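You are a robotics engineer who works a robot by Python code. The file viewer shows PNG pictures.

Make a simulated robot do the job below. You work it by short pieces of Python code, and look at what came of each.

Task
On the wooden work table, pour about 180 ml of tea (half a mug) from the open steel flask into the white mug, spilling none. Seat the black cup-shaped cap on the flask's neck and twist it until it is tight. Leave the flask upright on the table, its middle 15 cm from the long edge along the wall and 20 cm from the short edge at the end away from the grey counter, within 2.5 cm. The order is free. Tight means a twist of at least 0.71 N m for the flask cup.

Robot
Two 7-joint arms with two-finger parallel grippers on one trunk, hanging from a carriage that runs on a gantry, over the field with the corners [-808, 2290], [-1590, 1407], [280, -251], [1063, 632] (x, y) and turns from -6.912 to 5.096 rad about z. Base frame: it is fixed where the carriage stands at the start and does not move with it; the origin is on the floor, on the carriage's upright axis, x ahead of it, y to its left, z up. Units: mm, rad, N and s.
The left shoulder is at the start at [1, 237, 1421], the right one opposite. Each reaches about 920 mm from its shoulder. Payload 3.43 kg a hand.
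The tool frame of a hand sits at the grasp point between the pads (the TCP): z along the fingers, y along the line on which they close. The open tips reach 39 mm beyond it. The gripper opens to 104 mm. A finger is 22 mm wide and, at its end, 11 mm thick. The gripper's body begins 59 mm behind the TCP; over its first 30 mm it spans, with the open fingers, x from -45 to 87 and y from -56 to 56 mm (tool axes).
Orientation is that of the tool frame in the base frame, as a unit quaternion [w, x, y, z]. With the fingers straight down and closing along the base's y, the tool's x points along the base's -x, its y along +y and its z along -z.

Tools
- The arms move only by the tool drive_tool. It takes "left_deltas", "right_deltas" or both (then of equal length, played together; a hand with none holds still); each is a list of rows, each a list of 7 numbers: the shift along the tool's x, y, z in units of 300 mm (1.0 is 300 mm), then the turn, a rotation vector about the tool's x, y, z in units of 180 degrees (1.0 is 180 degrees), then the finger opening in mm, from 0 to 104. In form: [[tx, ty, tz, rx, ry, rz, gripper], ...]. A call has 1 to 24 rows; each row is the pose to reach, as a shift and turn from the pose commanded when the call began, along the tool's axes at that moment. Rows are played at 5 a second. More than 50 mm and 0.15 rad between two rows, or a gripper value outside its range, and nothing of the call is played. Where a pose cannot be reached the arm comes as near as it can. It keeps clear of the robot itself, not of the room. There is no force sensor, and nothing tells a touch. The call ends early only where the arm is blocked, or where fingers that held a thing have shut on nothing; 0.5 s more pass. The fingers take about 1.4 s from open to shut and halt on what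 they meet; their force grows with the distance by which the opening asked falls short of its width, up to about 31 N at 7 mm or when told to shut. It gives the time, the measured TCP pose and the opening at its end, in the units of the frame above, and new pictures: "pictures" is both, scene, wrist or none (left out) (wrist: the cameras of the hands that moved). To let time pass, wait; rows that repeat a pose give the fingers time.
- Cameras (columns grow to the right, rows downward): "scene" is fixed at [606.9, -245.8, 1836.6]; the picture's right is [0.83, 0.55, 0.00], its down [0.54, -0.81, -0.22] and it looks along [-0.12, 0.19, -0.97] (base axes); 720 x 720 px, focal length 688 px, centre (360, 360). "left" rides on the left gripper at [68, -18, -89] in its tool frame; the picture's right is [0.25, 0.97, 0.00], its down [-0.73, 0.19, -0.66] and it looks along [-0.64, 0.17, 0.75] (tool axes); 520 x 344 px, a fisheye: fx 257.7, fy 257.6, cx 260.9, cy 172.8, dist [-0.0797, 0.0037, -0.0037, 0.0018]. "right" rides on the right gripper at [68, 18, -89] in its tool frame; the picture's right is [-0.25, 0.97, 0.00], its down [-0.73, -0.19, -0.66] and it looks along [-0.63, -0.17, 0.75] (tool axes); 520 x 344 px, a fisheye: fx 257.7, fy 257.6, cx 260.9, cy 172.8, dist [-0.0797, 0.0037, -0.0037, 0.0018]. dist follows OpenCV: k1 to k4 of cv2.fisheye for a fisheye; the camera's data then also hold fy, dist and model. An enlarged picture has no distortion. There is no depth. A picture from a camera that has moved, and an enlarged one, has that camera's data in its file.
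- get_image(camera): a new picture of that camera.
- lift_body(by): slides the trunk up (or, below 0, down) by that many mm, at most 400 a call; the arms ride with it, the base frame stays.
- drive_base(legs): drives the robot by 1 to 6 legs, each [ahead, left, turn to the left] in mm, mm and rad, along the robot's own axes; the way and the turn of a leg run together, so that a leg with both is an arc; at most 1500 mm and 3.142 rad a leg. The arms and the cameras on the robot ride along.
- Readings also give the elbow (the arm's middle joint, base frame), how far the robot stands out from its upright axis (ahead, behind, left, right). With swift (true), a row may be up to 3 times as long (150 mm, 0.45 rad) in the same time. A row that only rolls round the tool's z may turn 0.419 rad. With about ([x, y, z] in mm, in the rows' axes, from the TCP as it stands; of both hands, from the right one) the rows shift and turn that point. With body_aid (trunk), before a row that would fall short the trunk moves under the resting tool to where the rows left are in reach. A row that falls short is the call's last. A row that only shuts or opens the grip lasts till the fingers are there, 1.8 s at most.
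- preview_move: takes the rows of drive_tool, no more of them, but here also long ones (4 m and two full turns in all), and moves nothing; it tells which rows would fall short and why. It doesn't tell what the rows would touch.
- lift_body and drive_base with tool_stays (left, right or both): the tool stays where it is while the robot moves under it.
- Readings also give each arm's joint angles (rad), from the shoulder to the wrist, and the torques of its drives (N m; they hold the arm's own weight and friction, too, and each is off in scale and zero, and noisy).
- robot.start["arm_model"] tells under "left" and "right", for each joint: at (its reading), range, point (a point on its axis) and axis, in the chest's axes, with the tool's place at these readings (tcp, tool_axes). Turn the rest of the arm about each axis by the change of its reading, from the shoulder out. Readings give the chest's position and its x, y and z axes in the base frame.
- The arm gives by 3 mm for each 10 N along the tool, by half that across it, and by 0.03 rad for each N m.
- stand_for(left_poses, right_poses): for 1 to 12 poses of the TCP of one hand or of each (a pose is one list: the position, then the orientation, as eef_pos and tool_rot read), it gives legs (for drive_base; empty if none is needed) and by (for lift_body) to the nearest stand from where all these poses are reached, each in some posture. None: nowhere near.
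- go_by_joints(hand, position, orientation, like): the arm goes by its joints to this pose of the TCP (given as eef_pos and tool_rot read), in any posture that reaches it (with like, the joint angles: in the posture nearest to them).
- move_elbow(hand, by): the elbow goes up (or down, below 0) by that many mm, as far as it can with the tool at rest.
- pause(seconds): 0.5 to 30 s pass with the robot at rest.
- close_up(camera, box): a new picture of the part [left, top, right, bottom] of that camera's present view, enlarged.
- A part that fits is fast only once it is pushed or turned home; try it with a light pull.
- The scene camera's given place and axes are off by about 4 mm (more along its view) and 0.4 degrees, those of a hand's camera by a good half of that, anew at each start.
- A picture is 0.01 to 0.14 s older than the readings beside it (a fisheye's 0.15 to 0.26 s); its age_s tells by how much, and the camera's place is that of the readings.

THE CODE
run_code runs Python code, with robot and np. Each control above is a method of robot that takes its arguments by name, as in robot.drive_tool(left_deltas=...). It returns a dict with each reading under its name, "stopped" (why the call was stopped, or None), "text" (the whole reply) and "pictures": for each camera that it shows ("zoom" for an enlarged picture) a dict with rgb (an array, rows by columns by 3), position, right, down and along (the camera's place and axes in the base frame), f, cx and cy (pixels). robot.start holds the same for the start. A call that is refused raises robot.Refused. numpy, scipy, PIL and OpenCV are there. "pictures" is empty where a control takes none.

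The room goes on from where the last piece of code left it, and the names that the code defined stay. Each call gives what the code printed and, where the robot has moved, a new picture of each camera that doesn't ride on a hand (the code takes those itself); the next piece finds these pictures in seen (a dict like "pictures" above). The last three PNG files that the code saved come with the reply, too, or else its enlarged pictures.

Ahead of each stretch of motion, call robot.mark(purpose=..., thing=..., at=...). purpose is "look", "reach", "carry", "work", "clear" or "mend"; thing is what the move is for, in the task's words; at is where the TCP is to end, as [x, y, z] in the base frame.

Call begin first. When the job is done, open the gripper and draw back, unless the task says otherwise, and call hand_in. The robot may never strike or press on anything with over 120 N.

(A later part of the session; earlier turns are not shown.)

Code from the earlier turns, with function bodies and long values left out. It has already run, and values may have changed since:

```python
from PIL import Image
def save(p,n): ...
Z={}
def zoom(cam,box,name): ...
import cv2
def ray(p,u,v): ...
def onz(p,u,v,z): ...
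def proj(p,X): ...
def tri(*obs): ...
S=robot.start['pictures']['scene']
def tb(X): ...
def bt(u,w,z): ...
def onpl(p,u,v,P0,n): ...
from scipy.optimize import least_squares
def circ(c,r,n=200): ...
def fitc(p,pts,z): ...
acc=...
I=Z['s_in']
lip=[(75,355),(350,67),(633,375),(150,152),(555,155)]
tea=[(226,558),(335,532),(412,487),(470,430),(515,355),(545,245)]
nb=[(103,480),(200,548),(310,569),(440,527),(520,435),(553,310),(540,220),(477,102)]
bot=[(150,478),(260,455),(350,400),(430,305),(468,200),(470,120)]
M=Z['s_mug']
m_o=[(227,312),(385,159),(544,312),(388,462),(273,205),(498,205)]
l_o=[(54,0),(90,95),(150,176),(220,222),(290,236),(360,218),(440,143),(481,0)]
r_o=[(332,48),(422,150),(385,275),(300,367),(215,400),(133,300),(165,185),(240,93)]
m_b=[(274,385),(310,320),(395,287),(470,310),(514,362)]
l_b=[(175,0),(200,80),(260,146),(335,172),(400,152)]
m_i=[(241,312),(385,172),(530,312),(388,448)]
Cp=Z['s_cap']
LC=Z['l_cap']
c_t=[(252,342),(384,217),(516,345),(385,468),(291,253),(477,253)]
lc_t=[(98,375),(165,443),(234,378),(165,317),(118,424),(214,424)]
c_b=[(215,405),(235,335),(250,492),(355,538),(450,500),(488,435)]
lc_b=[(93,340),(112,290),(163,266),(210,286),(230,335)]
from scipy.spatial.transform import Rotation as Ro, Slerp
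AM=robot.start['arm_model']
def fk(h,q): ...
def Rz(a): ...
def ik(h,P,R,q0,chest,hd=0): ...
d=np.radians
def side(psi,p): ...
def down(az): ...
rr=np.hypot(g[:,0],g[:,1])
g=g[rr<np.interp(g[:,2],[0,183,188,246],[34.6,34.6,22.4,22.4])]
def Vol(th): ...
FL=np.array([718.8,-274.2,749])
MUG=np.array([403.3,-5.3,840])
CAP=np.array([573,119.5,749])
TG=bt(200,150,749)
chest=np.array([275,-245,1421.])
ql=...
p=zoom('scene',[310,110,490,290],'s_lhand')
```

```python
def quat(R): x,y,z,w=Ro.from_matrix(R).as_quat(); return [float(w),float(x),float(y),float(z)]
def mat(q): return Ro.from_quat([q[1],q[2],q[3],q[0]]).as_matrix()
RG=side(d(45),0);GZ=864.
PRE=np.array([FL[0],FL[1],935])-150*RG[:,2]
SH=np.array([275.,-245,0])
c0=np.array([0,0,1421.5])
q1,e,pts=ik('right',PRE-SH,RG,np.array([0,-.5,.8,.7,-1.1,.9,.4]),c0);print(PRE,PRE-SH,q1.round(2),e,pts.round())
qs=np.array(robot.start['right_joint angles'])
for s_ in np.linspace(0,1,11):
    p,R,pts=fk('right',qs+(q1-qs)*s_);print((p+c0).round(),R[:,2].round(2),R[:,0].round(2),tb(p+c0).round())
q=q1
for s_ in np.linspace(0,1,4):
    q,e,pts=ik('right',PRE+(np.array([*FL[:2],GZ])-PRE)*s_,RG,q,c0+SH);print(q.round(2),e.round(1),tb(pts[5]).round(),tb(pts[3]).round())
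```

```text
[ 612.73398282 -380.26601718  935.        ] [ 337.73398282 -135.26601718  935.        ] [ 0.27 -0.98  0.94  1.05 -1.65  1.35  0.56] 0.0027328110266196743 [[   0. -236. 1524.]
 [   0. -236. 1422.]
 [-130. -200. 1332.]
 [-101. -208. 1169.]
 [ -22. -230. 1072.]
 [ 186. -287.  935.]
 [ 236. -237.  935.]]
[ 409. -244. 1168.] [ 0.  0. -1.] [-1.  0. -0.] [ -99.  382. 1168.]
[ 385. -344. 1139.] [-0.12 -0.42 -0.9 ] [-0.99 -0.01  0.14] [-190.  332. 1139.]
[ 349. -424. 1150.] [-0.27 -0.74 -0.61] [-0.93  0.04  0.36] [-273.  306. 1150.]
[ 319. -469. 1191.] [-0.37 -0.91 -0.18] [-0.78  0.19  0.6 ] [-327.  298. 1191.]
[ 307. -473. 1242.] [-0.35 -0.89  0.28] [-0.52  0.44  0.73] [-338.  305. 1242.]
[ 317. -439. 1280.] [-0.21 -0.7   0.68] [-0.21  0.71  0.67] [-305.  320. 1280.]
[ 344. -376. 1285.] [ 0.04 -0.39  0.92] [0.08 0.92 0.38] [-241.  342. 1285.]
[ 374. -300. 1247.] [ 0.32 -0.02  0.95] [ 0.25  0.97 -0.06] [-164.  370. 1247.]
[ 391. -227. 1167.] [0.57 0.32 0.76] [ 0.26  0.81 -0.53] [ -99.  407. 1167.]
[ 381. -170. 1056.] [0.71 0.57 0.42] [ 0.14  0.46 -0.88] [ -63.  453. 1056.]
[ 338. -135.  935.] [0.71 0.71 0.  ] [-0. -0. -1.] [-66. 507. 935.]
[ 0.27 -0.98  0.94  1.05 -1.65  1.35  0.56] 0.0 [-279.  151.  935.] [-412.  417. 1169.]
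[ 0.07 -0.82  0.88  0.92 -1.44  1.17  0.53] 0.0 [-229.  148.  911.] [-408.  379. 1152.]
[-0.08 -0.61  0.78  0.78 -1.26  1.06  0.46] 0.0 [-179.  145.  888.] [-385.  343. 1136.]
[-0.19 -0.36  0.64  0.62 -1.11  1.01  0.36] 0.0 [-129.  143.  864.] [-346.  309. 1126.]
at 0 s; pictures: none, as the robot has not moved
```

```python
cmd={h:(np.array(robot.start[h+'_eef_pos']),mat(robot.start[h+'_tool_rot'])) for h in('left','right')}
def rows(h,poses):
    P0,R0=cmd[h];out=[]
    for P,R,gp in poses:
        out.append([*map(float,R0.T@(P-P0)/300),*map(float,Ro.from_matrix(R0.T@R).as_rotvec()/np.pi),float(gp)])
    return out
def chk(h,poses):
    P0,R0=cmd[h];m=[0,0]
    for P,R,_ in poses:
        m=[max(m[0],np.linalg.norm(P-P0)),max(m[1],Ro.from_matrix(R0.T@R).magnitude())];P0,R0=P,R
    return np.round(m,3)
def ease(n,a=0.25):
    t=(np.arange(n)+.5)/n;v=np.minimum(1,np.minimum(t,1-t)/a);return np.cumsum(v)/v.sum()
def sm(x): x=np.clip(x,0,1);return x*x*(3-2*x)
last=None
def show(r,hs=('left','right')):
    print('t',r['time'],'stopped',r['stopped'],'chest',r.get('chest position'))
    for h in hs:
        e=Ro.from_matrix(mat(r[h+'_tool_rot'])@cmd[h][1].T).as_rotvec()
        print(' ',h,r[h+'_eef_pos'],'err',(np.array(r[h+'_eef_pos'])-cmd[h][0]).round(1),e.round(3),'gap',r[h+'_finger_gap'],'\n     q',r[h+'_joint angles'],'tq',r[h+'_joint torques'])
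def go(left=None,right=None,quiet=False,**kw):
    global last
    a={}
    if left: a['left_deltas']=rows('left',left)
    if right: a['right_deltas']=rows('right',right)
    r=robot.drive_tool(**a,**kw);last=r
    for h,ps in(('left',left),('right',right)):
        if ps: cmd[h]=(np.array(ps[-1][0]),ps[-1][1])
    if r['stopped']: print(r['text'])
    if not quiet: show(r,[h for h,ps in(('left',left),('right',right)) if ps])
    return r
RG=side(d(15),0)
PRE=np.array([FL[0],FL[1],930])-150*RG[:,2]
P0=cmd['right'][0];P1=PRE-SH
path=[(P0+(P1-P0)*s_,side(d(15)*s_**3,d(90)*(1-s_)),104) for s_ in ease(18)]
print(chk('right',path))
q=qs
for P,R,_ in path:
    q,e,pts=ik('right',P,R,q,c0);print(P.round(),q.round(2),e.round(1),pts[3].round(),pts[5].round())
print(robot.preview_move(right_deltas=rows('right',path))['text'])
```

```text
[23.304  0.123]
[ 409. -241. 1167.] [ 0.01 -0.65  1.63  1.09  1.86  2.85  1.85] 0.0 [  58. -237. 1234.] [ 406. -241. 1381.]
[ 407. -237. 1161.] [ 0.   -0.65  1.53  1.21  1.91  2.79  1.91] 0.0 [  51. -236. 1219.] [ 395. -237. 1375.]
[ 402. -230. 1151.] [-0.02 -0.66  1.39  1.39  2.    2.69  2.02] 0.0 [  37. -235. 1198.] [ 377. -230. 1364.]
[ 396. -220. 1137.] [-0.05 -0.68  1.22  1.6   2.14  2.51  2.19] 0.0 [  14. -235. 1176.] [ 352. -220. 1347.]
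[ 387. -207. 1120.] [-0.09 -0.73  1.05  1.79  2.3   2.26  2.41] 0.0 [ -20. -238. 1159.] [ 319. -207. 1323.]
[ 379. -194. 1102.] [-0.14 -0.79  0.91  1.95  2.42  1.99  2.6 ] 0.0 [ -58. -244. 1151.] [ 288. -194. 1296.]
[ 371. -181. 1085.] [-0.2  -0.85  0.78  2.06  2.51  1.73  2.79] 0.0 [ -95. -256. 1151.] [ 258. -182. 1267.]
[ 363. -168. 1067.] [-0.28 -0.91  0.66  2.13  2.55  1.46  2.98] 0.0 [-127. -272. 1157.] [ 230. -171. 1235.]
[ 355. -155. 1049.] [-0.3  -0.49 -0.2   2.57  2.6   1.34  3.  ] 11.5 [-144. -280. 1131.] [ 210. -171. 1207.]
[ 346. -142. 1032.] [-0.27 -0.58 -0.23  2.55  2.78  1.04  3.  ] 27.8 [-172. -283. 1147.] [ 192. -184. 1175.]
[ 338. -130. 1014.] [-0.28 -0.63 -0.23  2.5   2.86  0.83  3.  ] 40.4 [-185. -289. 1156.] [ 179. -185. 1147.]
[ 330. -117.  996.] [-0.32 -0.65 -0.23  2.45  2.86  0.7   3.  ] 56.6 [-187. -298. 1160.] [ 171. -179. 1125.]
[ 322. -104.  979.] [-0.36 -0.66 -0.23  2.39  2.86  0.55  3.  ] 73.7 [-187. -306. 1162.] [ 163. -175. 1102.]
[314. -91. 961.] [-0.39 -0.66 -0.23  2.33  2.86  0.4   3.  ] 90.3 [-185. -313. 1163.] [ 155. -172. 1075.]
[307. -81. 948.] [-0.42 -0.66 -0.23  2.26  2.86  0.27  3.  ] 102.6 [-183. -317. 1162.] [ 148. -170. 1053.]
[303. -74. 938.] [-0.44 -0.65 -0.23  2.22  2.86  0.17  3.  ] 110.9 [-180. -320. 1161.] [ 144. -169. 1037.]
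[300. -69. 932.] [-0.45 -0.65 -0.23  2.18  2.86  0.11  3.  ] 115.8 [-178. -321. 1160.] [ 141. -168. 1026.]
[299. -68. 930.] [-0.45 -0.65 -0.23  2.17  2.86  0.08  3.  ] 117.4 [-177. -321. 1160.] [ 140. -168. 1023.]
right hand would fall short: row 9, 10, 11, 12, 13, 14, 15, 16, 17, 18 (row 9: joint 7 at its end (1 is at the shoulder); short by 15.0 mm and 0.07 rad; another posture of the arm reaches the last pose; with body_aid the robot looks for a place from which the rows are in reach)
at 0 s; pictures: scene
```

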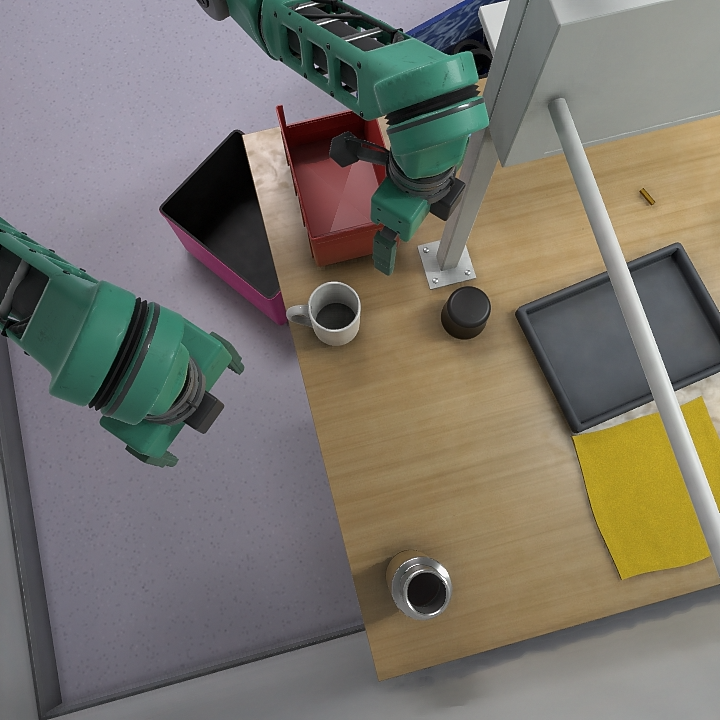

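```python
def mk(yb,rb):
    out=[]
    for s_ in ease(18):
        b=np.sin(np.pi*s_)
        out.append((P0+(P1-P0)*s_,side(d(15)*s_**3-d(yb)*b,d(90)*(1-s_))@Rz(-d(rb)*b),104))
    return out
for yb,rb in [(0,20),(10,25),(15,35),(20,40)]:
    path=mk(yb,rb);print(yb,rb,chk('right',path))
    q=qs;Q=[]
    for P,R,_ in path:
        q,e,pts=ik('right',P,R,q,c0);Q.append([*q,e])
    Q=np.array(Q);print(Q[:,4:].T.round(2))
    print(robot.preview_move(right_deltas=rows('right',path))['text'])
```

```text
0 20 [23.304  0.136]
[[1.8600e+00 1.9200e+00 2.0200e+00 2.1600e+00 2.3200e+00 2.4400e+00
  2.5200e+00 2.5600e+00 2.5500e+00 2.4900e+00 2.6500e+00 2.8500e+00
  2.8600e+00 2.8600e+00 2.8600e+00 2.8600e+00 2.8600e+00 2.8600e+00]
 [2.8500e+00 2.7900e+00 2.6700e+00 2.4800e+00 2.2300e+00 1.9700e+00
  1.7100e+00 1.4400e+00 1.1900e+00 1.0500e+00 7.9000e-01 4.5000e-01
  3.5000e-01 2.6000e-01 1.8000e-01 1.3000e-01 1.0000e-01 8.0000e-02]
 [1.8400e+00 1.8800e+00 1.9500e+00 2.0700e+00 2.2100e+00 2.3500e+00
  2.4900e+00 2.6500e+00 2.8500e+00 3.0000e+00 3.0000e+00 3.0000e+00
  3.0000e+00 3.0000e+00 3.0000e+00 3.0000e+00 3.0000e+00 3.0000e+00]
 [0.0000e+00 0.0000e+00 0.0000e+00 0.0000e+00 0.0000e+00 0.0000e+00
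  0.0000e+00 0.0000e+00 0.0000e+00 2.4700e+00 2.1980e+01 3.5660e+01
  5.0980e+01 7.3040e+01 9.2060e+01 1.0608e+02 1.1456e+02 1.1739e+02]]
right hand would fall short: row 10, 11, 12, 13, 14, 15, 16, 17, 18 (row 10: joint 7 at its end (1 is at the shoulder); short by 3.0 mm and 0.017 rad; another posture of the arm reaches the last pose; with body_aid the robot looks for a place from which the rows are in reach)
10 25 [23.304  0.152]
[[1.8600e+00 1.9100e+00 2.0100e+00 2.1400e+00 2.2700e+00 2.3500e+00
  2.3900e+00 2.3700e+00 2.3100e+00 2.3000e+00 2.4700e+00 2.7600e+00
  2.8600e+00 2.8600e+00 2.8600e+00 2.8600e+00 2.8600e+00 2.8600e+00]
 [2.8500e+00 2.7900e+00 2.6700e+00 2.4900e+00 2.2400e+00 2.0000e+00
  1.7500e+00 1.5300e+00 1.3300e+00 1.2800e+00 1.0200e+00 5.7000e-01
  3.4000e-01 2.4000e-01 1.7000e-01 1.2000e-01 9.0000e-02 8.0000e-02]
 [1.8400e+00 1.8900e+00 1.9700e+00 2.1000e+00 2.2600e+00 2.4200e+00
  2.5900e+00 2.7800e+00 3.0000e+00 3.0000e+00 3.0000e+00 3.0000e+00
  3.0000e+00 3.0000e+00 3.0000e+00 3.0000e+00 3.0000e+00 3.0000e+00]
 [0.0000e+00 0.0000e+00 0.0000e+00 0.0000e+00 0.0000e+00 0.0000e+00
  0.0000e+00 0.0000e+00 0.0000e+00 1.6190e+01 3.9620e+01 5.5130e+01
  6.3280e+01 7.8060e+01 9.3710e+01 1.0648e+02 1.1461e+02 1.1739e+02]]
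right hand would fall short: row 10, 11, 12, 13, 14, 15, 16, 17, 18 (row 10: joint 7 at its end (1 is at the shoulder); short by 18.0 mm and 0.087 rad; another posture of the arm reaches the last pose; with body_aid the robot looks for a place from which the rows are in reach)
15 35 [23.304  0.176]
[[1.8600e+00 1.9100e+00 2.0100e+00 2.1300e+00 2.2500e+00 2.3100e+00
  2.3200e+00 2.2900e+00 2.2000e+00 2.1100e+00 2.1900e+00 2.5200e+00
  2.8600e+00 2.8600e+00 2.8600e+00 2.8600e+00 2.8600e+00 2.8600e+00]
 [2.8500e+00 2.7900e+00 2.6700e+00 2.4800e+00 2.2400e+00 2.0000e+00
  1.7800e+00 1.5800e+00 1.4100e+00 1.3800e+00 1.2500e+00 7.9000e-01
  2.7000e-01 1.9000e-01 1.4000e-01 1.1000e-01 9.0000e-02 8.0000e-02]
 [1.8400e+00 1.8800e+00 1.9600e+00 2.0700e+00 2.2200e+00 2.3600e+00
  2.5200e+00 2.7000e+00 2.9200e+00 3.0000e+00 3.0000e+00 3.0000e+00
  3.0000e+00 3.0000e+00 3.0000e+00 3.0000e+00 3.0000e+00 3.0000e+00]
 [0.0000e+00 0.0000e+00 0.0000e+00 0.0000e+00 0.0000e+00 0.0000e+00
  0.0000e+00 0.0000e+00 0.0000e+00 7.2700e+00 3.5030e+01 5.9000e+01
  6.7320e+01 7.6350e+01 9.1150e+01 1.0494e+02 1.1418e+02 1.1739e+02]]
right hand would fall short: row 10, 11, 12, 13, 14, 15, 16, 17, 18 (row 10: joint 7 at its end (1 is at the shoulder); short by 9.0 mm and 0.052 rad; another posture of the arm reaches the last pose; with body_aid the robot looks for a place from which the rows are in reach)
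20 40 [23.304  0.192]
[[1.8600e+00 1.9100e+00 2.0100e+00 2.1200e+00 2.2300e+00 2.2700e+00
  2.2600e+00 2.2000e+00 2.1100e+00 1.9900e+00 2.0100e+00 2.2400e+00
  2.8200e+00 2.8600e+00 2.8600e+00 2.8600e+00 2.8600e+00 2.8600e+00]
 [2.8500e+00 2.7900e+00 2.6700e+00 2.4900e+00 2.2500e+00 2.0200e+00
  1.8200e+00 1.6400e+00 1.5000e+00 1.4800e+00 1.4300e+00 1.1400e+00
  3.0000e-01 1.7000e-01 1.2000e-01 1.0000e-01 9.0000e-02 8.0000e-02]
 [1.8400e+00 1.8800e+00 1.9600e+00 2.0700e+00 2.2200e+00 2.3600e+00
  2.5200e+00 2.7000e+00 2.9000e+00 3.0000e+00 3.0000e+00 3.0000e+00
  3.0000e+00 3.0000e+00 3.0000e+00 3.0000e+00 3.0000e+00 3.0000e+00]
 [0.0000e+00 0.0000e+00 0.0000e+00 0.0000e+00 0.0000e+00 0.0000e+00
  0.0000e+00 0.0000e+00 0.0000e+00 3.6600e+00 3.2680e+01 6.2550e+01
  7.4920e+01 7.8830e+01 9.1250e+01 1.0463e+02 1.1406e+02 1.1739e+02]]
right hand would fall short: row 10, 11, 12, 13, 14, 15, 16, 17, 18 (row 10: joint 7 at its end (1 is at the shoulder); short by 6.0 mm and 0.035 rad; another posture of the arm reaches the last pose; with body_aid the robot looks for a place from which the rows are in reach)
at 0 s; pictures: scene
```

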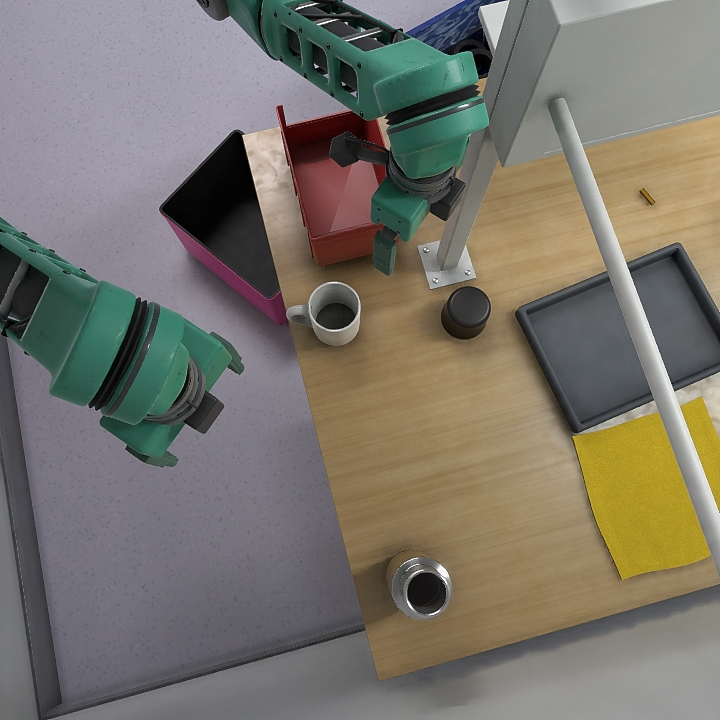

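```python
np.set_printoptions(suppress=True,linewidth=160)
def sideu(psi,p=0): return side(psi,p)@Rz(np.pi)
RG=sideu(d(12))
PRE=np.array([FL[0],FL[1],915])-150*RG[:,2];P1=PRE-SH
q1,e,pts=ik('right',P1,RG,np.array([-.8,-.9,1.1,.8,.6,1.,1.9]),c0);print(P1,q1.round(2),e,pts.round())
for s_ in np.linspace(0,1,11):
    p,R,pts=fk('right',qs+(q1-qs)*s_);print((p+c0).round(),R[:,2].round(2),R[:,0].round(2),(pts[3]+c0).round())
for qa in (q1,np.array([-.8,-.5,.1,1.6,.9,.8,1.9])):
    q=qa
    for s_ in np.linspace(0,1,3):
        q,e,pts=ik('right',PRE+(np.array([*FL[:2],GZ])-PRE)*s_,RG,q,c0+SH);print('in',q.round(2),e.round(1),tb(pts[5]).round(),tb(pts[3]).round())
    qq=q
    for s_ in np.linspace(0,1,6):
        psi=d(12+33*s_);Pp=MUG-150*np.array([-np.sin(d(45)),np.cos(d(45)),0])+[0,0,30]
        qq,e,pts=ik('right',np.array([*FL[:2],GZ+20])*(1-s_)+s_*Pp,sideu(psi)@Rz(-d(88*s_)),qq,c0+SH);print('pour',qq.round(2),e.round(1))
    qq,e,pts=ik('right',TG+[0,0,115],sideu(d(15)),q,c0+SH);print('place',qq.round(2),e.round(1))
```

```text
[297.07785989 -60.38675362 915.        ] [-0.98 -1.09  1.06  0.9   0.68  1.16  2.12] 0.0004975590775925273 [[   0. -236. 1524.]
 [   0. -236. 1422.]
 [ -79. -355. 1346.]
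 [ -61. -327. 1184.]
 [ -22. -269. 1078.]
 [  87. -105.  915.]
 [ 156.  -90.  915.]]
[ 409. -244. 1168.] [ 0.  0. -1.] [-1.  0. -0.] [  59. -237. 1239.]
[ 397. -256. 1122.] [-0.06 -0.25 -0.97] [-0.99 -0.1   0.09] [  47. -232. 1227.]
[ 388. -268. 1088.] [-0.06 -0.49 -0.87] [-0.96 -0.22  0.19] [  33. -230. 1217.]
[ 384. -275. 1067.] [ 0.01 -0.69 -0.72] [-0.9  -0.33  0.3 ] [  18. -231. 1207.]
[ 385. -273. 1053.] [ 0.15 -0.83 -0.54] [-0.8  -0.42  0.42] [   3. -235. 1199.]
[ 390. -259. 1044.] [ 0.34 -0.88 -0.34] [-0.68 -0.48  0.55] [ -12. -242. 1192.]
[ 393. -231. 1035.] [ 0.56 -0.82 -0.16] [-0.53 -0.5   0.69] [ -26. -253. 1187.]
[ 390. -191. 1019.] [ 0.76 -0.65 -0.02] [-0.37 -0.46  0.81] [ -39. -268. 1184.]
[ 375. -144.  995.] [ 0.91 -0.4   0.06] [-0.21 -0.36  0.91] [ -49. -285. 1182.]
[345. -97. 960.] [ 0.99 -0.1   0.06] [-0.08 -0.2   0.98] [ -57. -305. 1182.]
[297. -60. 915.] [ 0.98  0.21 -0.  ] [-0. -0.  1.] [ -61. -327. 1184.]
in [-0.98 -1.09  1.06  0.9   0.68  1.16  2.12] 0.0 [-209.  346.  915.] [-473.  308. 1184.]
in [-0.74 -0.79  0.95  0.74  0.5   0.97  2.32] 0.0 [-149.  302.  890.] [-418.  329. 1154.]
in [-0.61 -0.44  0.76  0.55  0.34  0.91  2.47] 0.0 [-88. 257. 864.] [-346.  319. 1134.]
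pour [-0.61 -0.52  0.84  0.61  0.38  0.86  2.44] 0.0
pour [-0.71 -0.6   0.88  0.63  0.35  0.88  2.16] 0.0
pour [-0.83 -0.66  0.9   0.64  0.34  0.9   1.86] 0.0
pour [-0.95 -0.69  0.92  0.63  0.33  0.92  1.55] 0.0
pour [-1.08 -0.69  0.94  0.61  0.34  0.95  1.23] 0.0
pour [-1.21 -0.68  0.94  0.57  0.34  0.96  0.92] 0.0
place [-0.7   0.1   0.43  0.32  0.36  0.95  2.44] 0.0
in [-0.98 -0.62  0.04  1.63  0.82  1.05  1.97] 0.0 [-209.  346.  915.] [-515.  302. 1134.]
in [-0.74 -0.41  0.02  1.44  0.65  0.84  2.2 ] 0.0 [-149.  302.  890.] [-455.  332. 1109.]
in [-0.61 -0.15 -0.02  1.18  0.46  0.78  2.39] 0.0 [-88. 257. 864.] [-379.  327. 1096.]
pour [-0.61 -0.21  0.01  1.27  0.53  0.73  2.34] 0.0
pour [-0.71 -0.27  0.02  1.31  0.5   0.74  2.06] 0.0
pour [-0.83 -0.31  0.02  1.33  0.48  0.75  1.76] 0.0
pour [-0.95 -0.34  0.02  1.34  0.48  0.77  1.45] 0.0
pour [-1.08 -0.34  0.03  1.33  0.49  0.79  1.14] 0.0
pour [-1.21 -0.34  0.04  1.31  0.49  0.8   0.82] 0.0
place [-0.7   0.25 -0.09  0.8   0.45  0.85  2.38] 0.0
at 0 s; pictures: none, as the robot has not moved
```

```python
X=tri((S,312,239),(Z['r_mug'],260,192));print(X,tb(X[0]))
X=tri((S,279,108),(Z['l_left'],425,0));print(X,tb(X[0]))
print(tb(P1+RG@[0,-63,39]),tb(P1+RG@[0,63,39]))
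```

```text
(array([319.3,  56.6, 869.5]), [2.4, 2.4]) [ 64.93658109 649.11820444 869.5       ]
(array([-59.5, 433.4, 413.3]), [9.6, 9.6]) [  92.65286109 1182.68668444  413.3       ]
[ 31.63772593 615.4704414  915.        ] [-42.64527796 513.69714577 915.        ]
at 0 s; pictures: none, as the robot has not moved
```

```python
P1=P1+[0,0,10]
robot.mark(purpose='reach',thing='steel flask',at=[float(FL[0]),float(FL[1]),GZ])
r=robot.go_by_joints(hand='right',position=[float(x) for x in P1],orientation=quat(RG),like=[float(x) for x in q1])
cmd['right']=(P1,RG);show(r);print(r['text'])
```

```text
t 2.9 stopped None chest [0.7, 1.0, 1421.6]
  left [470.9, 68.0, 1114.0] err [0.1 0.1 0. ] [0. 0. 0.] gap 103.8 
     q [-0.344, 0.01, 0.86, 1.189, 1.848, 2.857, 2.192] tq [0.43, 17.08, 17.8, 9.32, 0.09, 0.1, -0.02]
  right [296.4, -59.8, 925.1] err [-0.7  0.6  0.1] [-0.004 -0.005 -0.001] gap 103.8 
     q [-0.986, -1.103, 1.038, 0.974, 0.7, 1.147, 2.093] tq [-0.27, 0.43, 8.16, 7.71, -0.58, 0.61, -0.01]
time: 2.9
left_eef_pos: [470.9, 68.0, 1114.0]
left_tool_rot: [0.0, 0.0, 1.0, 0.0]
left_finger_gap: 103.8
left_joint angles: [-0.344, 0.01, 0.86, 1.189, 1.848, 2.857, 2.192]
left_joint torques: [0.43, 17.08, 17.8, 9.32, 0.09, 0.1, -0.02]
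left_elbow: [143.2, 184.2, 1184.5]
right_eef_pos: [296.4, -59.8, 925.1]
right_tool_rot: [-0.072, 0.702, 0.075, 0.705]
right_finger_gap: 103.8
right_joint angles: [-0.986, -1.103, 1.038, 0.974, 0.7, 1.147, 2.093]
right_joint torques: [-0.27, 0.43, 8.16, 7.71, -0.58, 0.61, -0.01]
right_elbow: [-63.5, -333.9, 1186.4]
trunk travel left (down, up): [-434.0, 206.0]
robot x, y, heading: [-2.0, 3.2, 0.002]
stands out: [534.0, 162.0, 327.0, 443.0]
chest position: [0.7, 1.0, 1421.6]
chest axes: [[1.0, 0.0, 0.0], [0.0, 1.0, 0.0001], [0.0, -0.0001, 1.0]]
at 3 s; pictures: scene
```

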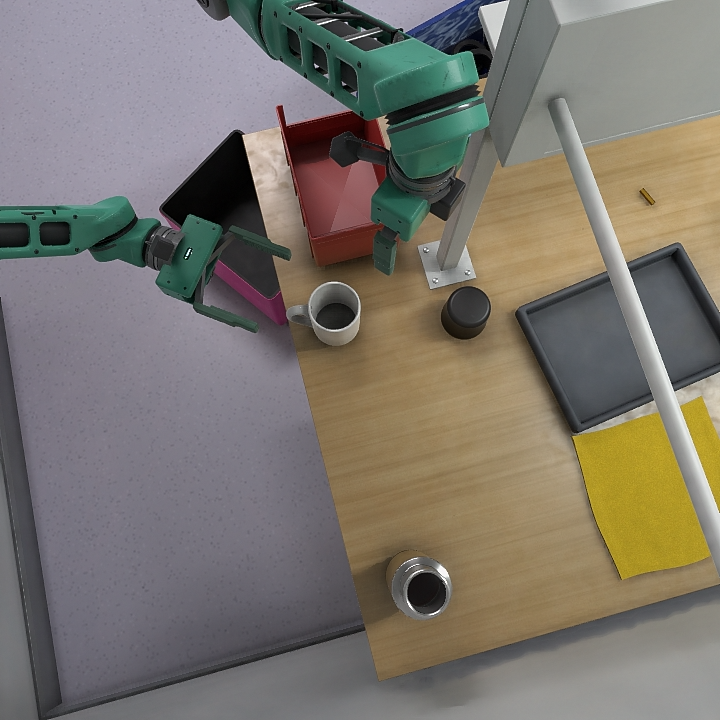

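```python
p=robot.get_image(camera='right')['pictures']['right'];Z['r1']=p;save(p,'r1.png')
uv=proj(p,np.r_[circ(MUG,45),circ(MUG-[0,0,91],45)]);b=[*uv.min(0),*uv.max(0)];print(b)
p=zoom('right',[int(x) for x in b],'r_mug3');print(p['f'],p['cx'],p['cy'])
```

```text
[np.float64(207.9159674771335), np.float64(134.05504944804895), np.float64(305.5348291309323), np.float64(245.81638604255158)]
1155.2 283.7 178.5
at 3 s; pictures: r1.png, r_mug3.png
```

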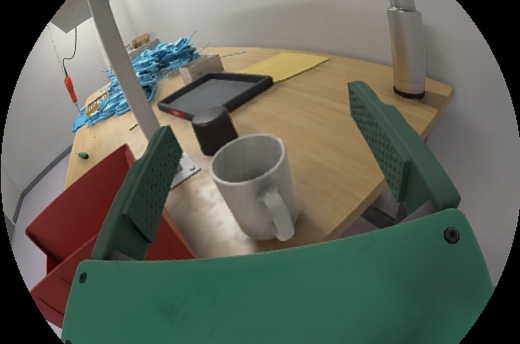

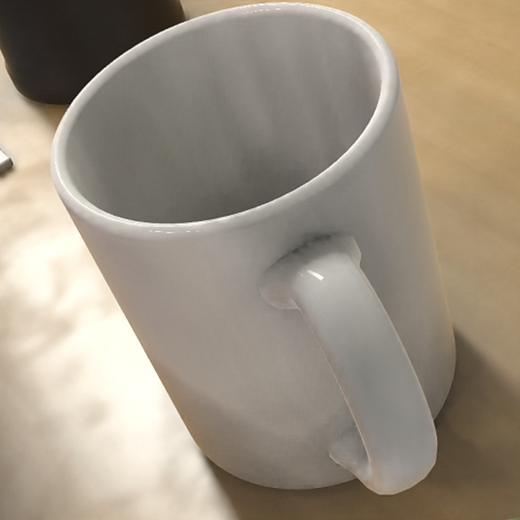

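```python
R3=Z['r_mug3']
r3_i=[(65,160),(100,88),(180,37),(285,12),(360,32),(383,80),(352,145),(280,197),(170,223),(95,206)]
for z in (838,840,842,844): print('rim in',z,fitc(R3,r3_i,z),fitc(M,m_i,z))
r3_b=[(210,460),(245,481),(290,489),(345,482),(443,403),(455,360)]
for z in (747,750,753): print('base',z,fitc(R3,r3_b,z))
p=zoom('right',[180,95,250,165],'r_cap3');print(p['f'],p['cx'],p['cy'])
p=zoom('right',[20,0,200,150],'r_wide');print(p['f'],p['cx'],p['cy'])
```

```text
rim in 838 (array([410. ,  -0.9,  37.8]), np.float64(1.24)) (array([402.1,  -6.7,  36.5]), np.float64(0.04))
rim in 840 (array([407.4,  -2.1,  37.3]), np.float64(1.22)) (array([402.5,  -7.2,  36.4]), np.float64(0.04))
rim in 842 (array([404.8,  -3.4,  36.8]), np.float64(1.21)) (array([402.9,  -7.7,  36.3]), np.float64(0.04))
rim in 844 (array([402.3,  -4.7,  36.3]), np.float64(1.19)) (array([403.4,  -8.1,  36.3]), np.float64(0.04))
base 747 (array([406.2,  -2. ,  38.8]), np.float64(0.14))
base 750 (array([403.9,  -3.2,  38.4]), np.float64(0.13))
base 753 (array([401.5,  -4.3,  37.9]), np.float64(0.13))
1737.2 593.6 571.2
253.2 542.9 542.9
at 3 s; pictures: r_cap3.png, r_wide.png
```

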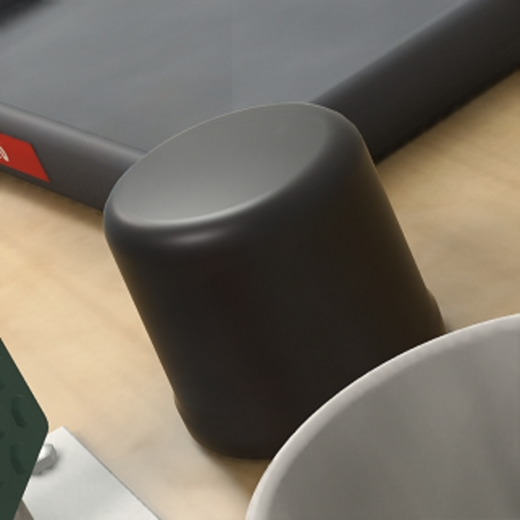

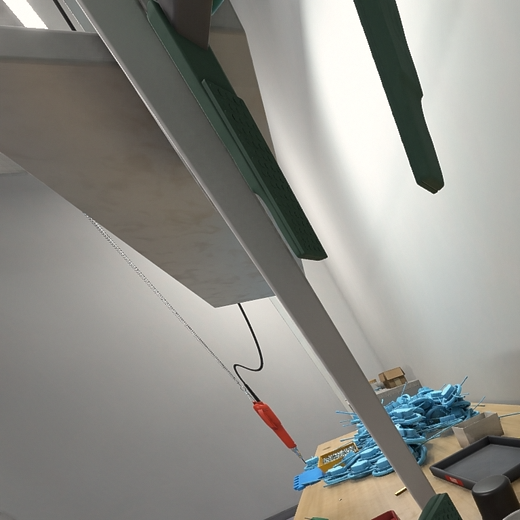

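```python
MUG=np.array([403.6,-4.5,843.])
r=robot.drive_base(legs=[[276,-247,0]]);print(r['text'])
def sync(r,hs=('left','right')):
    for h in hs: cmd[h]=(np.array(r[h+'_eef_pos']),mat(r[h+'_tool_rot']))
sync(r)
for c in('left','right'):
    p=robot.get_image(camera=c)['pictures'][c];Z[c+'2']=p;save(p,c+'2.png')
```

```text
time: 5.6
left_eef_pos: [748.6, -179.6, 1114.3]
left_tool_rot: [0.001, 0.001, 1.0, 0.001]
left_finger_gap: 103.8
left_joint angles: [-0.344, 0.01, 0.86, 1.189, 1.848, 2.857, 2.192]
left_joint torques: [0.49, 17.5, 17.92, 8.94, 0.04, 0.1, -0.04]
left_elbow: [420.4, -60.9, 1185.9]
right_eef_pos: [574.1, -306.4, 924.9]
right_tool_rot: [-0.071, 0.703, 0.071, 0.704]
right_finger_gap: 103.8
right_joint angles: [-0.988, -1.103, 1.038, 0.974, 0.702, 1.148, 2.093]
right_joint torques: [0.81, 0.41, 8.4, 7.76, -0.71, 0.46, 0.06]
right_elbow: [212.5, -580.9, 1188.1]
trunk travel left (down, up): [-435.0, 205.0]
robot x, y, heading: [278.0, -245.3, -0.004]
stands out: [534.0, 161.0, 326.0, 444.0]
chest position: [277.5, -244.2, 1422.0]
chest axes: [[1.0, -0.0032, 0.0001], [0.0032, 1.0, -0.0001], [-0.0001, 0.0001, 1.0]]
at 6 s; pictures: scene, left2.png, right2.png
```

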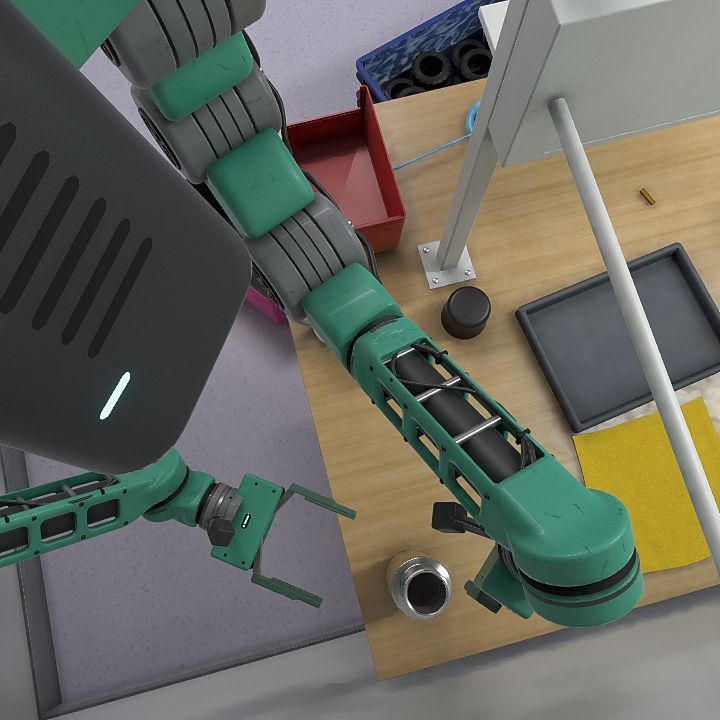

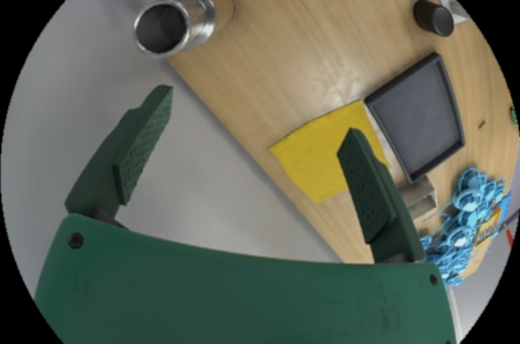

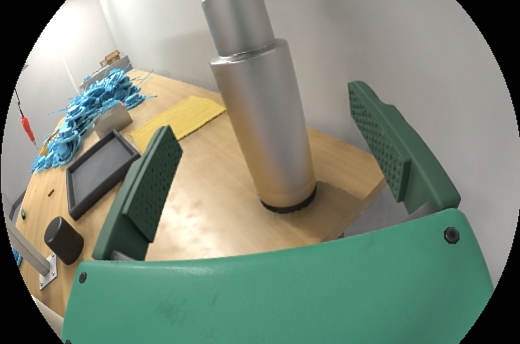

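```python
p=zoom('right',[190,0,330,220],'r_fl2');print(p['f'],p['cx'],p['cy'])
p=zoom('left',[130,0,220,70],'l_fl2');print(p['f'],p['cx'],p['cy'])
def overlay(p,curves,name,sc=2):
    im=cv2.resize(np.ascontiguousarray(p['rgb']),None,fx=sc,fy=sc,interpolation=cv2.INTER_CUBIC)
    for c in curves:
        for u,v in proj(p,c):
            if abs(u)<5000 and abs(v)<5000: cv2.circle(im,(int(round(u*sc)),int(round(v*sc))),1,(255,0,0),-1)
    Image.fromarray(im).save(name+'.png')
PROF=[(0,39),(7,39),(192,37.8),(198,27),(252,27),(253,22.5)]
def flc(base,R=np.eye(3),n=60): return [circ([0,0,z],r,n)@R.T+base for z,r in PROF]
FL=np.array([718.8,-274.2,750])
overlay(Z['r_fl2'],flc(FL),'r_fl2');overlay(Z['l_fl2'],flc(FL),'l_fl2')
```

```text
485.7 262.3 426.5
887.7 672.5 896.1
at 6 s; pictures: r_fl2.png, l_fl2.png
```

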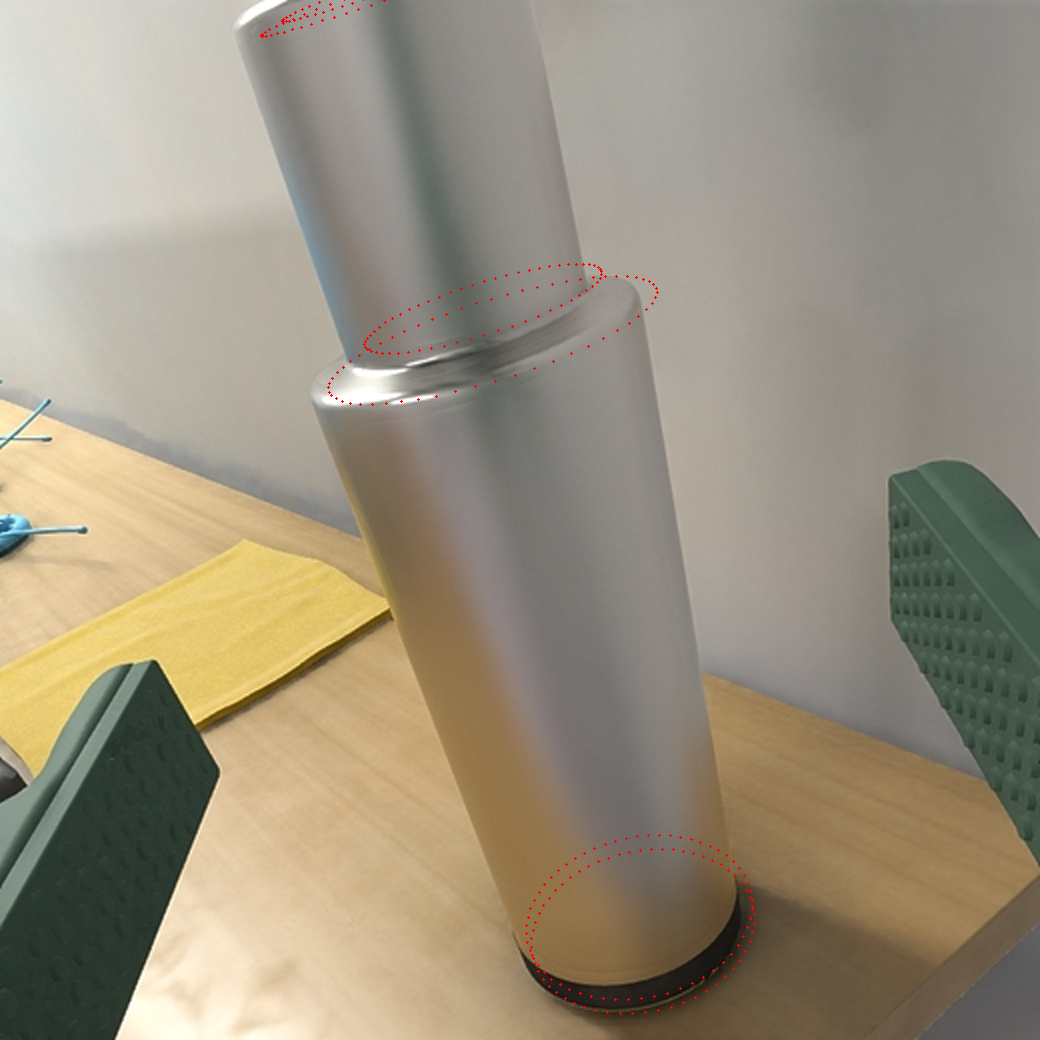

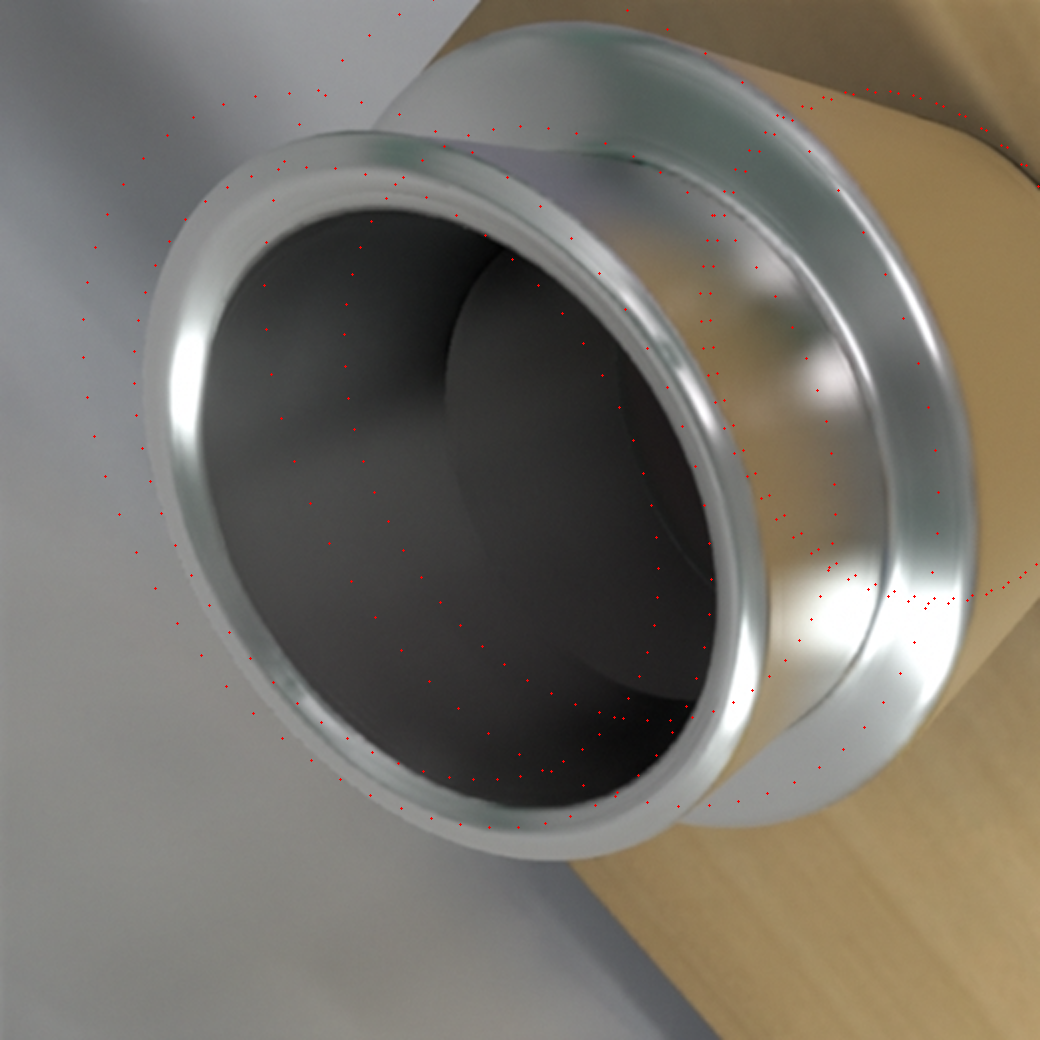

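```python
h2=lambda L:[(u/2,v/2) for u,v in L]
LF=Z['l_fl2'];RF2=Z['r_fl2']
li=h2([(202,420),(250,265),(385,210),(505,247),(620,345),(700,490),(717,610),(660,760),(545,807),(400,765),(260,620)])
for z in (1000,1003,1006): print(z,fitc(LF,li,z))
lt=h2([(620,360),(625,435),(650,505),(680,550),(710,582)])
for z in (820,830,840,850,860): print('tea',z,fitc(LF,lt,z),[round(np.linalg.norm(onz(LF,*q,z)[:2]-[720,-270]),1) for q in lt])
rb=h2([(525,962),(560,997),(615,1010),(680,995),(725,960),(741,920)])
for z in (748,750,752): print('base',z,fitc(RF2,rb,z))
# silhouettes of vertical cylinders
def cyl(p,L,Rr,r):
    def f(x):
        o=[]
        for sg,pts in((1,L),(-1,Rr)):
            for q in pts:
                O,D=ray(p,*q);n=np.array([-D[1],D[0]]);n/=np.linalg.norm(n);o.append((O[:2]-x)@n-sg*r)
        return o
    s=least_squares(f,[700,-270]);return s.x.round(1),s.fun.round(1)
print('body',cyl(RF2,h2([(318,420),(400,630),(510,925)]),h2([(642,320),(700,650),(737,880)]),37.8))
print('neck',cyl(RF2,h2([(237,45),(343,350)]),h2([(533,10),(585,280)]),27.2))
```

```text
1000 (array([ 720.7, -269.9,   22.8]), np.float64(0.14))
1003 (array([ 720.1, -268.8,   22.5]), np.float64(0.14))
1006 (array([ 719.5, -267.7,   22.1]), np.float64(0.14))
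tea 820 (array([ 727.7, -281.8,   27.8]), np.float64(0.08)) [np.float64(39.7), np.float64(41.5), np.float64(42.0), np.float64(41.4), np.float64(40.6)]
tea 830 (array([ 726.4, -279.6,   27.1]), np.float64(0.07)) [np.float64(36.7), np.float64(38.2), np.float64(38.7), np.float64(38.2), np.float64(37.6)]
tea 840 (array([ 725.2, -277.3,   26.4]), np.float64(0.07)) [np.float64(33.6), np.float64(34.9), np.float64(35.4), np.float64(35.1), np.float64(34.6)]
tea 850 (array([ 724. , -275.1,   25.7]), np.float64(0.07)) [np.float64(30.6), np.float64(31.7), np.float64(32.1), np.float64(31.9), np.float64(31.6)]
tea 860 (array([ 722.7, -272.8,   24.9]), np.float64(0.07)) [np.float64(27.6), np.float64(28.4), np.float64(28.8), np.float64(28.8), np.float64(28.7)]
base 748 (array([ 722. , -269.6,   39.1]), np.float64(0.3))
base 750 (array([ 720.1, -270.2,   38.8]), np.float64(0.3))
base 752 (array([ 718.2, -270.8,   38.5]), np.float64(0.3))
body (array([ 714.1, -271.7]), array([ 0.2, -0.3,  0.2,  0.9, -0.3, -0.5]))
neck (array([ 715.2, -270.8]), array([-0.,  0.,  0., -0.]))
at 6 s; pictures: none, as the robot has not moved
```

```python
FL=np.array([719.5,-270.3,750]);CAP=np.array([573.5,121.5,750])
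def bez(Ps,t):
    Ps=[np.array(p,float) for p in Ps]
    while len(Ps)>1: Ps=[a+(b-a)*t for a,b in zip(Ps,Ps[1:])]
    return Ps[0]
def rs(Ra,Rb,t): return Ra@Ro.from_rotvec(Ro.from_matrix(Ra.T@Rb).as_rotvec()*t).as_matrix()
n=16
Pl,Rl=cmd['left'];Pr,Rr=cmd['right']
G=np.array([*FL[:2],864.]);HOV=np.array([*CAP[:2],885.]);RC=down(d(185))
lp=[(bez([Pl,bt(178,330,1100),bt(200,450,900),HOV],t),rs(Rl,RC,t),104-8*t) for t in ease(n)]
lp=[(P,R,96) for P,R,_ in lp]
rp=[(bez([Pr,G-80*RG[:,2],G],t),rs(Rr,RG,t),104) for t in ease(n)]
print(chk('left',lp),chk('right',rp));print(np.array([tb(P) for P,_,_ in lp]).round().T)
pv=robot.preview_move(left_deltas=rows('left',lp),right_deltas=rows('right',rp));print(pv['text'])
```

```text
[40.716  0.007] [14.439  0.001]
[[ 176.  176.  177.  179.  182.  186.  192.  199.  208.  219.  232.  246.  261.  273.  280.  283.]
 [ 177.  191.  215.  248.  283.  316.  348.  377.  404.  429.  451.  471.  486.  496.  501.  503.]
 [1114. 1112. 1106. 1093. 1075. 1052. 1027. 1000.  973.  948.  925.  906.  894.  888.  886.  885.]]
every row is in reach
at 6 s; pictures: scene
```

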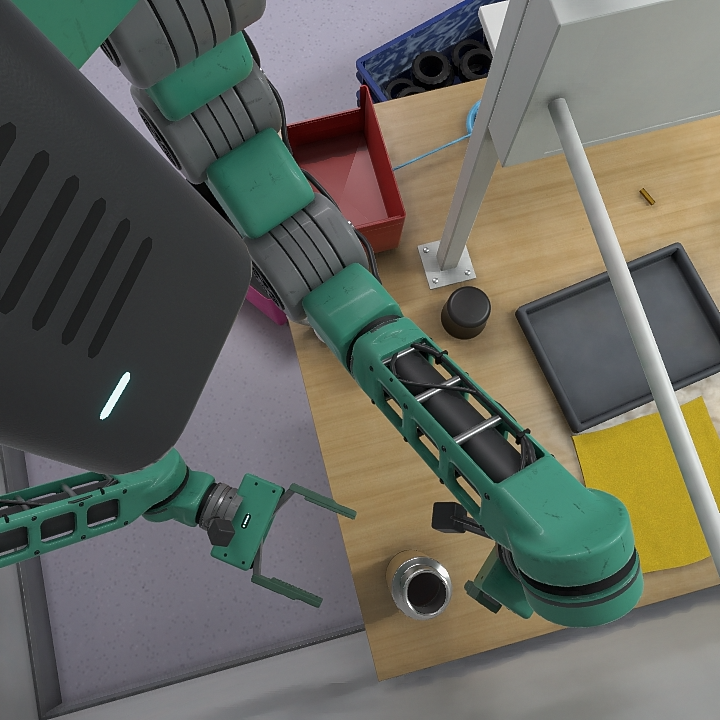

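```python
chest=np.array([277.5,-244.2,1422.0]);ql=np.array(r['left_joint angles'])
_,_,pts=fk('left',ql);pts=pts+chest;Wc=pts[5];print(Wc,proj(S,pts[3:]).round())
def dray(p,u,v,X): o,D=ray(p,u,v);return np.linalg.norm(np.cross(X-o,D)).round(1)
for uv in [(600,490),(632,520),(643,580),(590,626),(525,600),(505,540),(553,456),(481,490)]:
    o,D=ray(S,*uv);ax=(pts[5]-pts[4]);nn=np.cross(ax,D);nn/=np.linalg.norm(nn);print(uv,dray(S,*uv,Wc),((o-Wc)@nn).round(1))
q=ql
for P,R,_ in lp: q,e,pts=ik('left',P,R,q,chest)
print(q.round(2),pts.round(),proj(S,pts[2:]).round())
q,e,pts=ik('left',CAP+[0,0,50],RC,q,chest);print(q.round(2),pts.round(),proj(S,pts[2:]).round())
```

```text
[ 747.86568334 -176.78232364 1328.21986324] [[306. 253.]
 [381. 343.]
 [578. 547.]
 [552. 543.]]
(600, 490) 43.4 40.0
(632, 520) 41.8 40.1
(643, 580) 46.3 15.9
(590, 626) 52.7 -31.4
(525, 600) 53.5 -53.4
(505, 540) 51.1 -35.9
(553, 456) 65.9 34.4
(481, 490) 78.0 -24.0
[ 0.41 -0.52  0.45  1.7   2.49  1.98  2.16] [[ 278.   -8. 1525.]
 [ 278.   -8. 1422.]
 [ 204.  -41. 1282.]
 [ 227.  -30. 1118.]
 [ 339.   19. 1086.]
 [ 573.  122. 1100.]
 [ 573.  122. 1030.]] [[116.  76.]
 [187. 169.]
 [295. 198.]
 [512. 228.]
 [500. 251.]]
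[ 0.41 -0.42  0.32  1.51  2.62  1.7   2.3 ] [[ 278.   -8. 1525.]
 [ 278.   -8. 1422.]
 [ 218.  -34. 1274.]
 [ 238.  -26. 1109.]
 [ 342.   20. 1054.]
 [ 573.  122. 1015.]
 [ 573.  122.  945.]] [[135.  84.]
 [199. 174.]
 [299. 211.]
 [497. 255.]
 [488. 275.]]
at 6 s; pictures: none, as the robot has not moved
```

```python
robot.mark(purpose='reach',thing='steel flask (right hand), black cap (left hand)',at=[float(x) for x in G])
r=go(left=lp,right=rp,pictures='wrist')
for c in('left','right'):
    Z[c+'3']=r['pictures'][c]
overlay(Z['right3'],flc(FL),'right3');overlay(Z['left3'],[circ(CAP,37.7,60),circ(CAP+[0,0,57],34.3,60)],'left3')
```

```text
t 9.7 stopped None chest [278.0, -246.1, 1425.1]
  left [574.1, 120.9, 883.9] err [ 0.6 -0.6 -1.1] [-0.004  0.004 -0.007] gap 96.0 
     q [0.422, -0.539, 0.485, 1.662, 2.498, 1.97, 2.157] tq [0.41, 6.31, 12.81, 9.87, 0.08, 0.04, -0.01]
  right [719.8, -272.3, 864.9] err [ 0.3 -2.   0.9] [ 0.001 -0.006  0.   ] gap 103.8 
     q [-0.62, -0.401, 0.665, 0.628, 0.356, 0.909, 2.449] tq [-0.09, 8.11, 10.77, 7.66, -0.24, 0.84, 0.0]
at 10 s; pictures: scene, right3.png, left3.png
```

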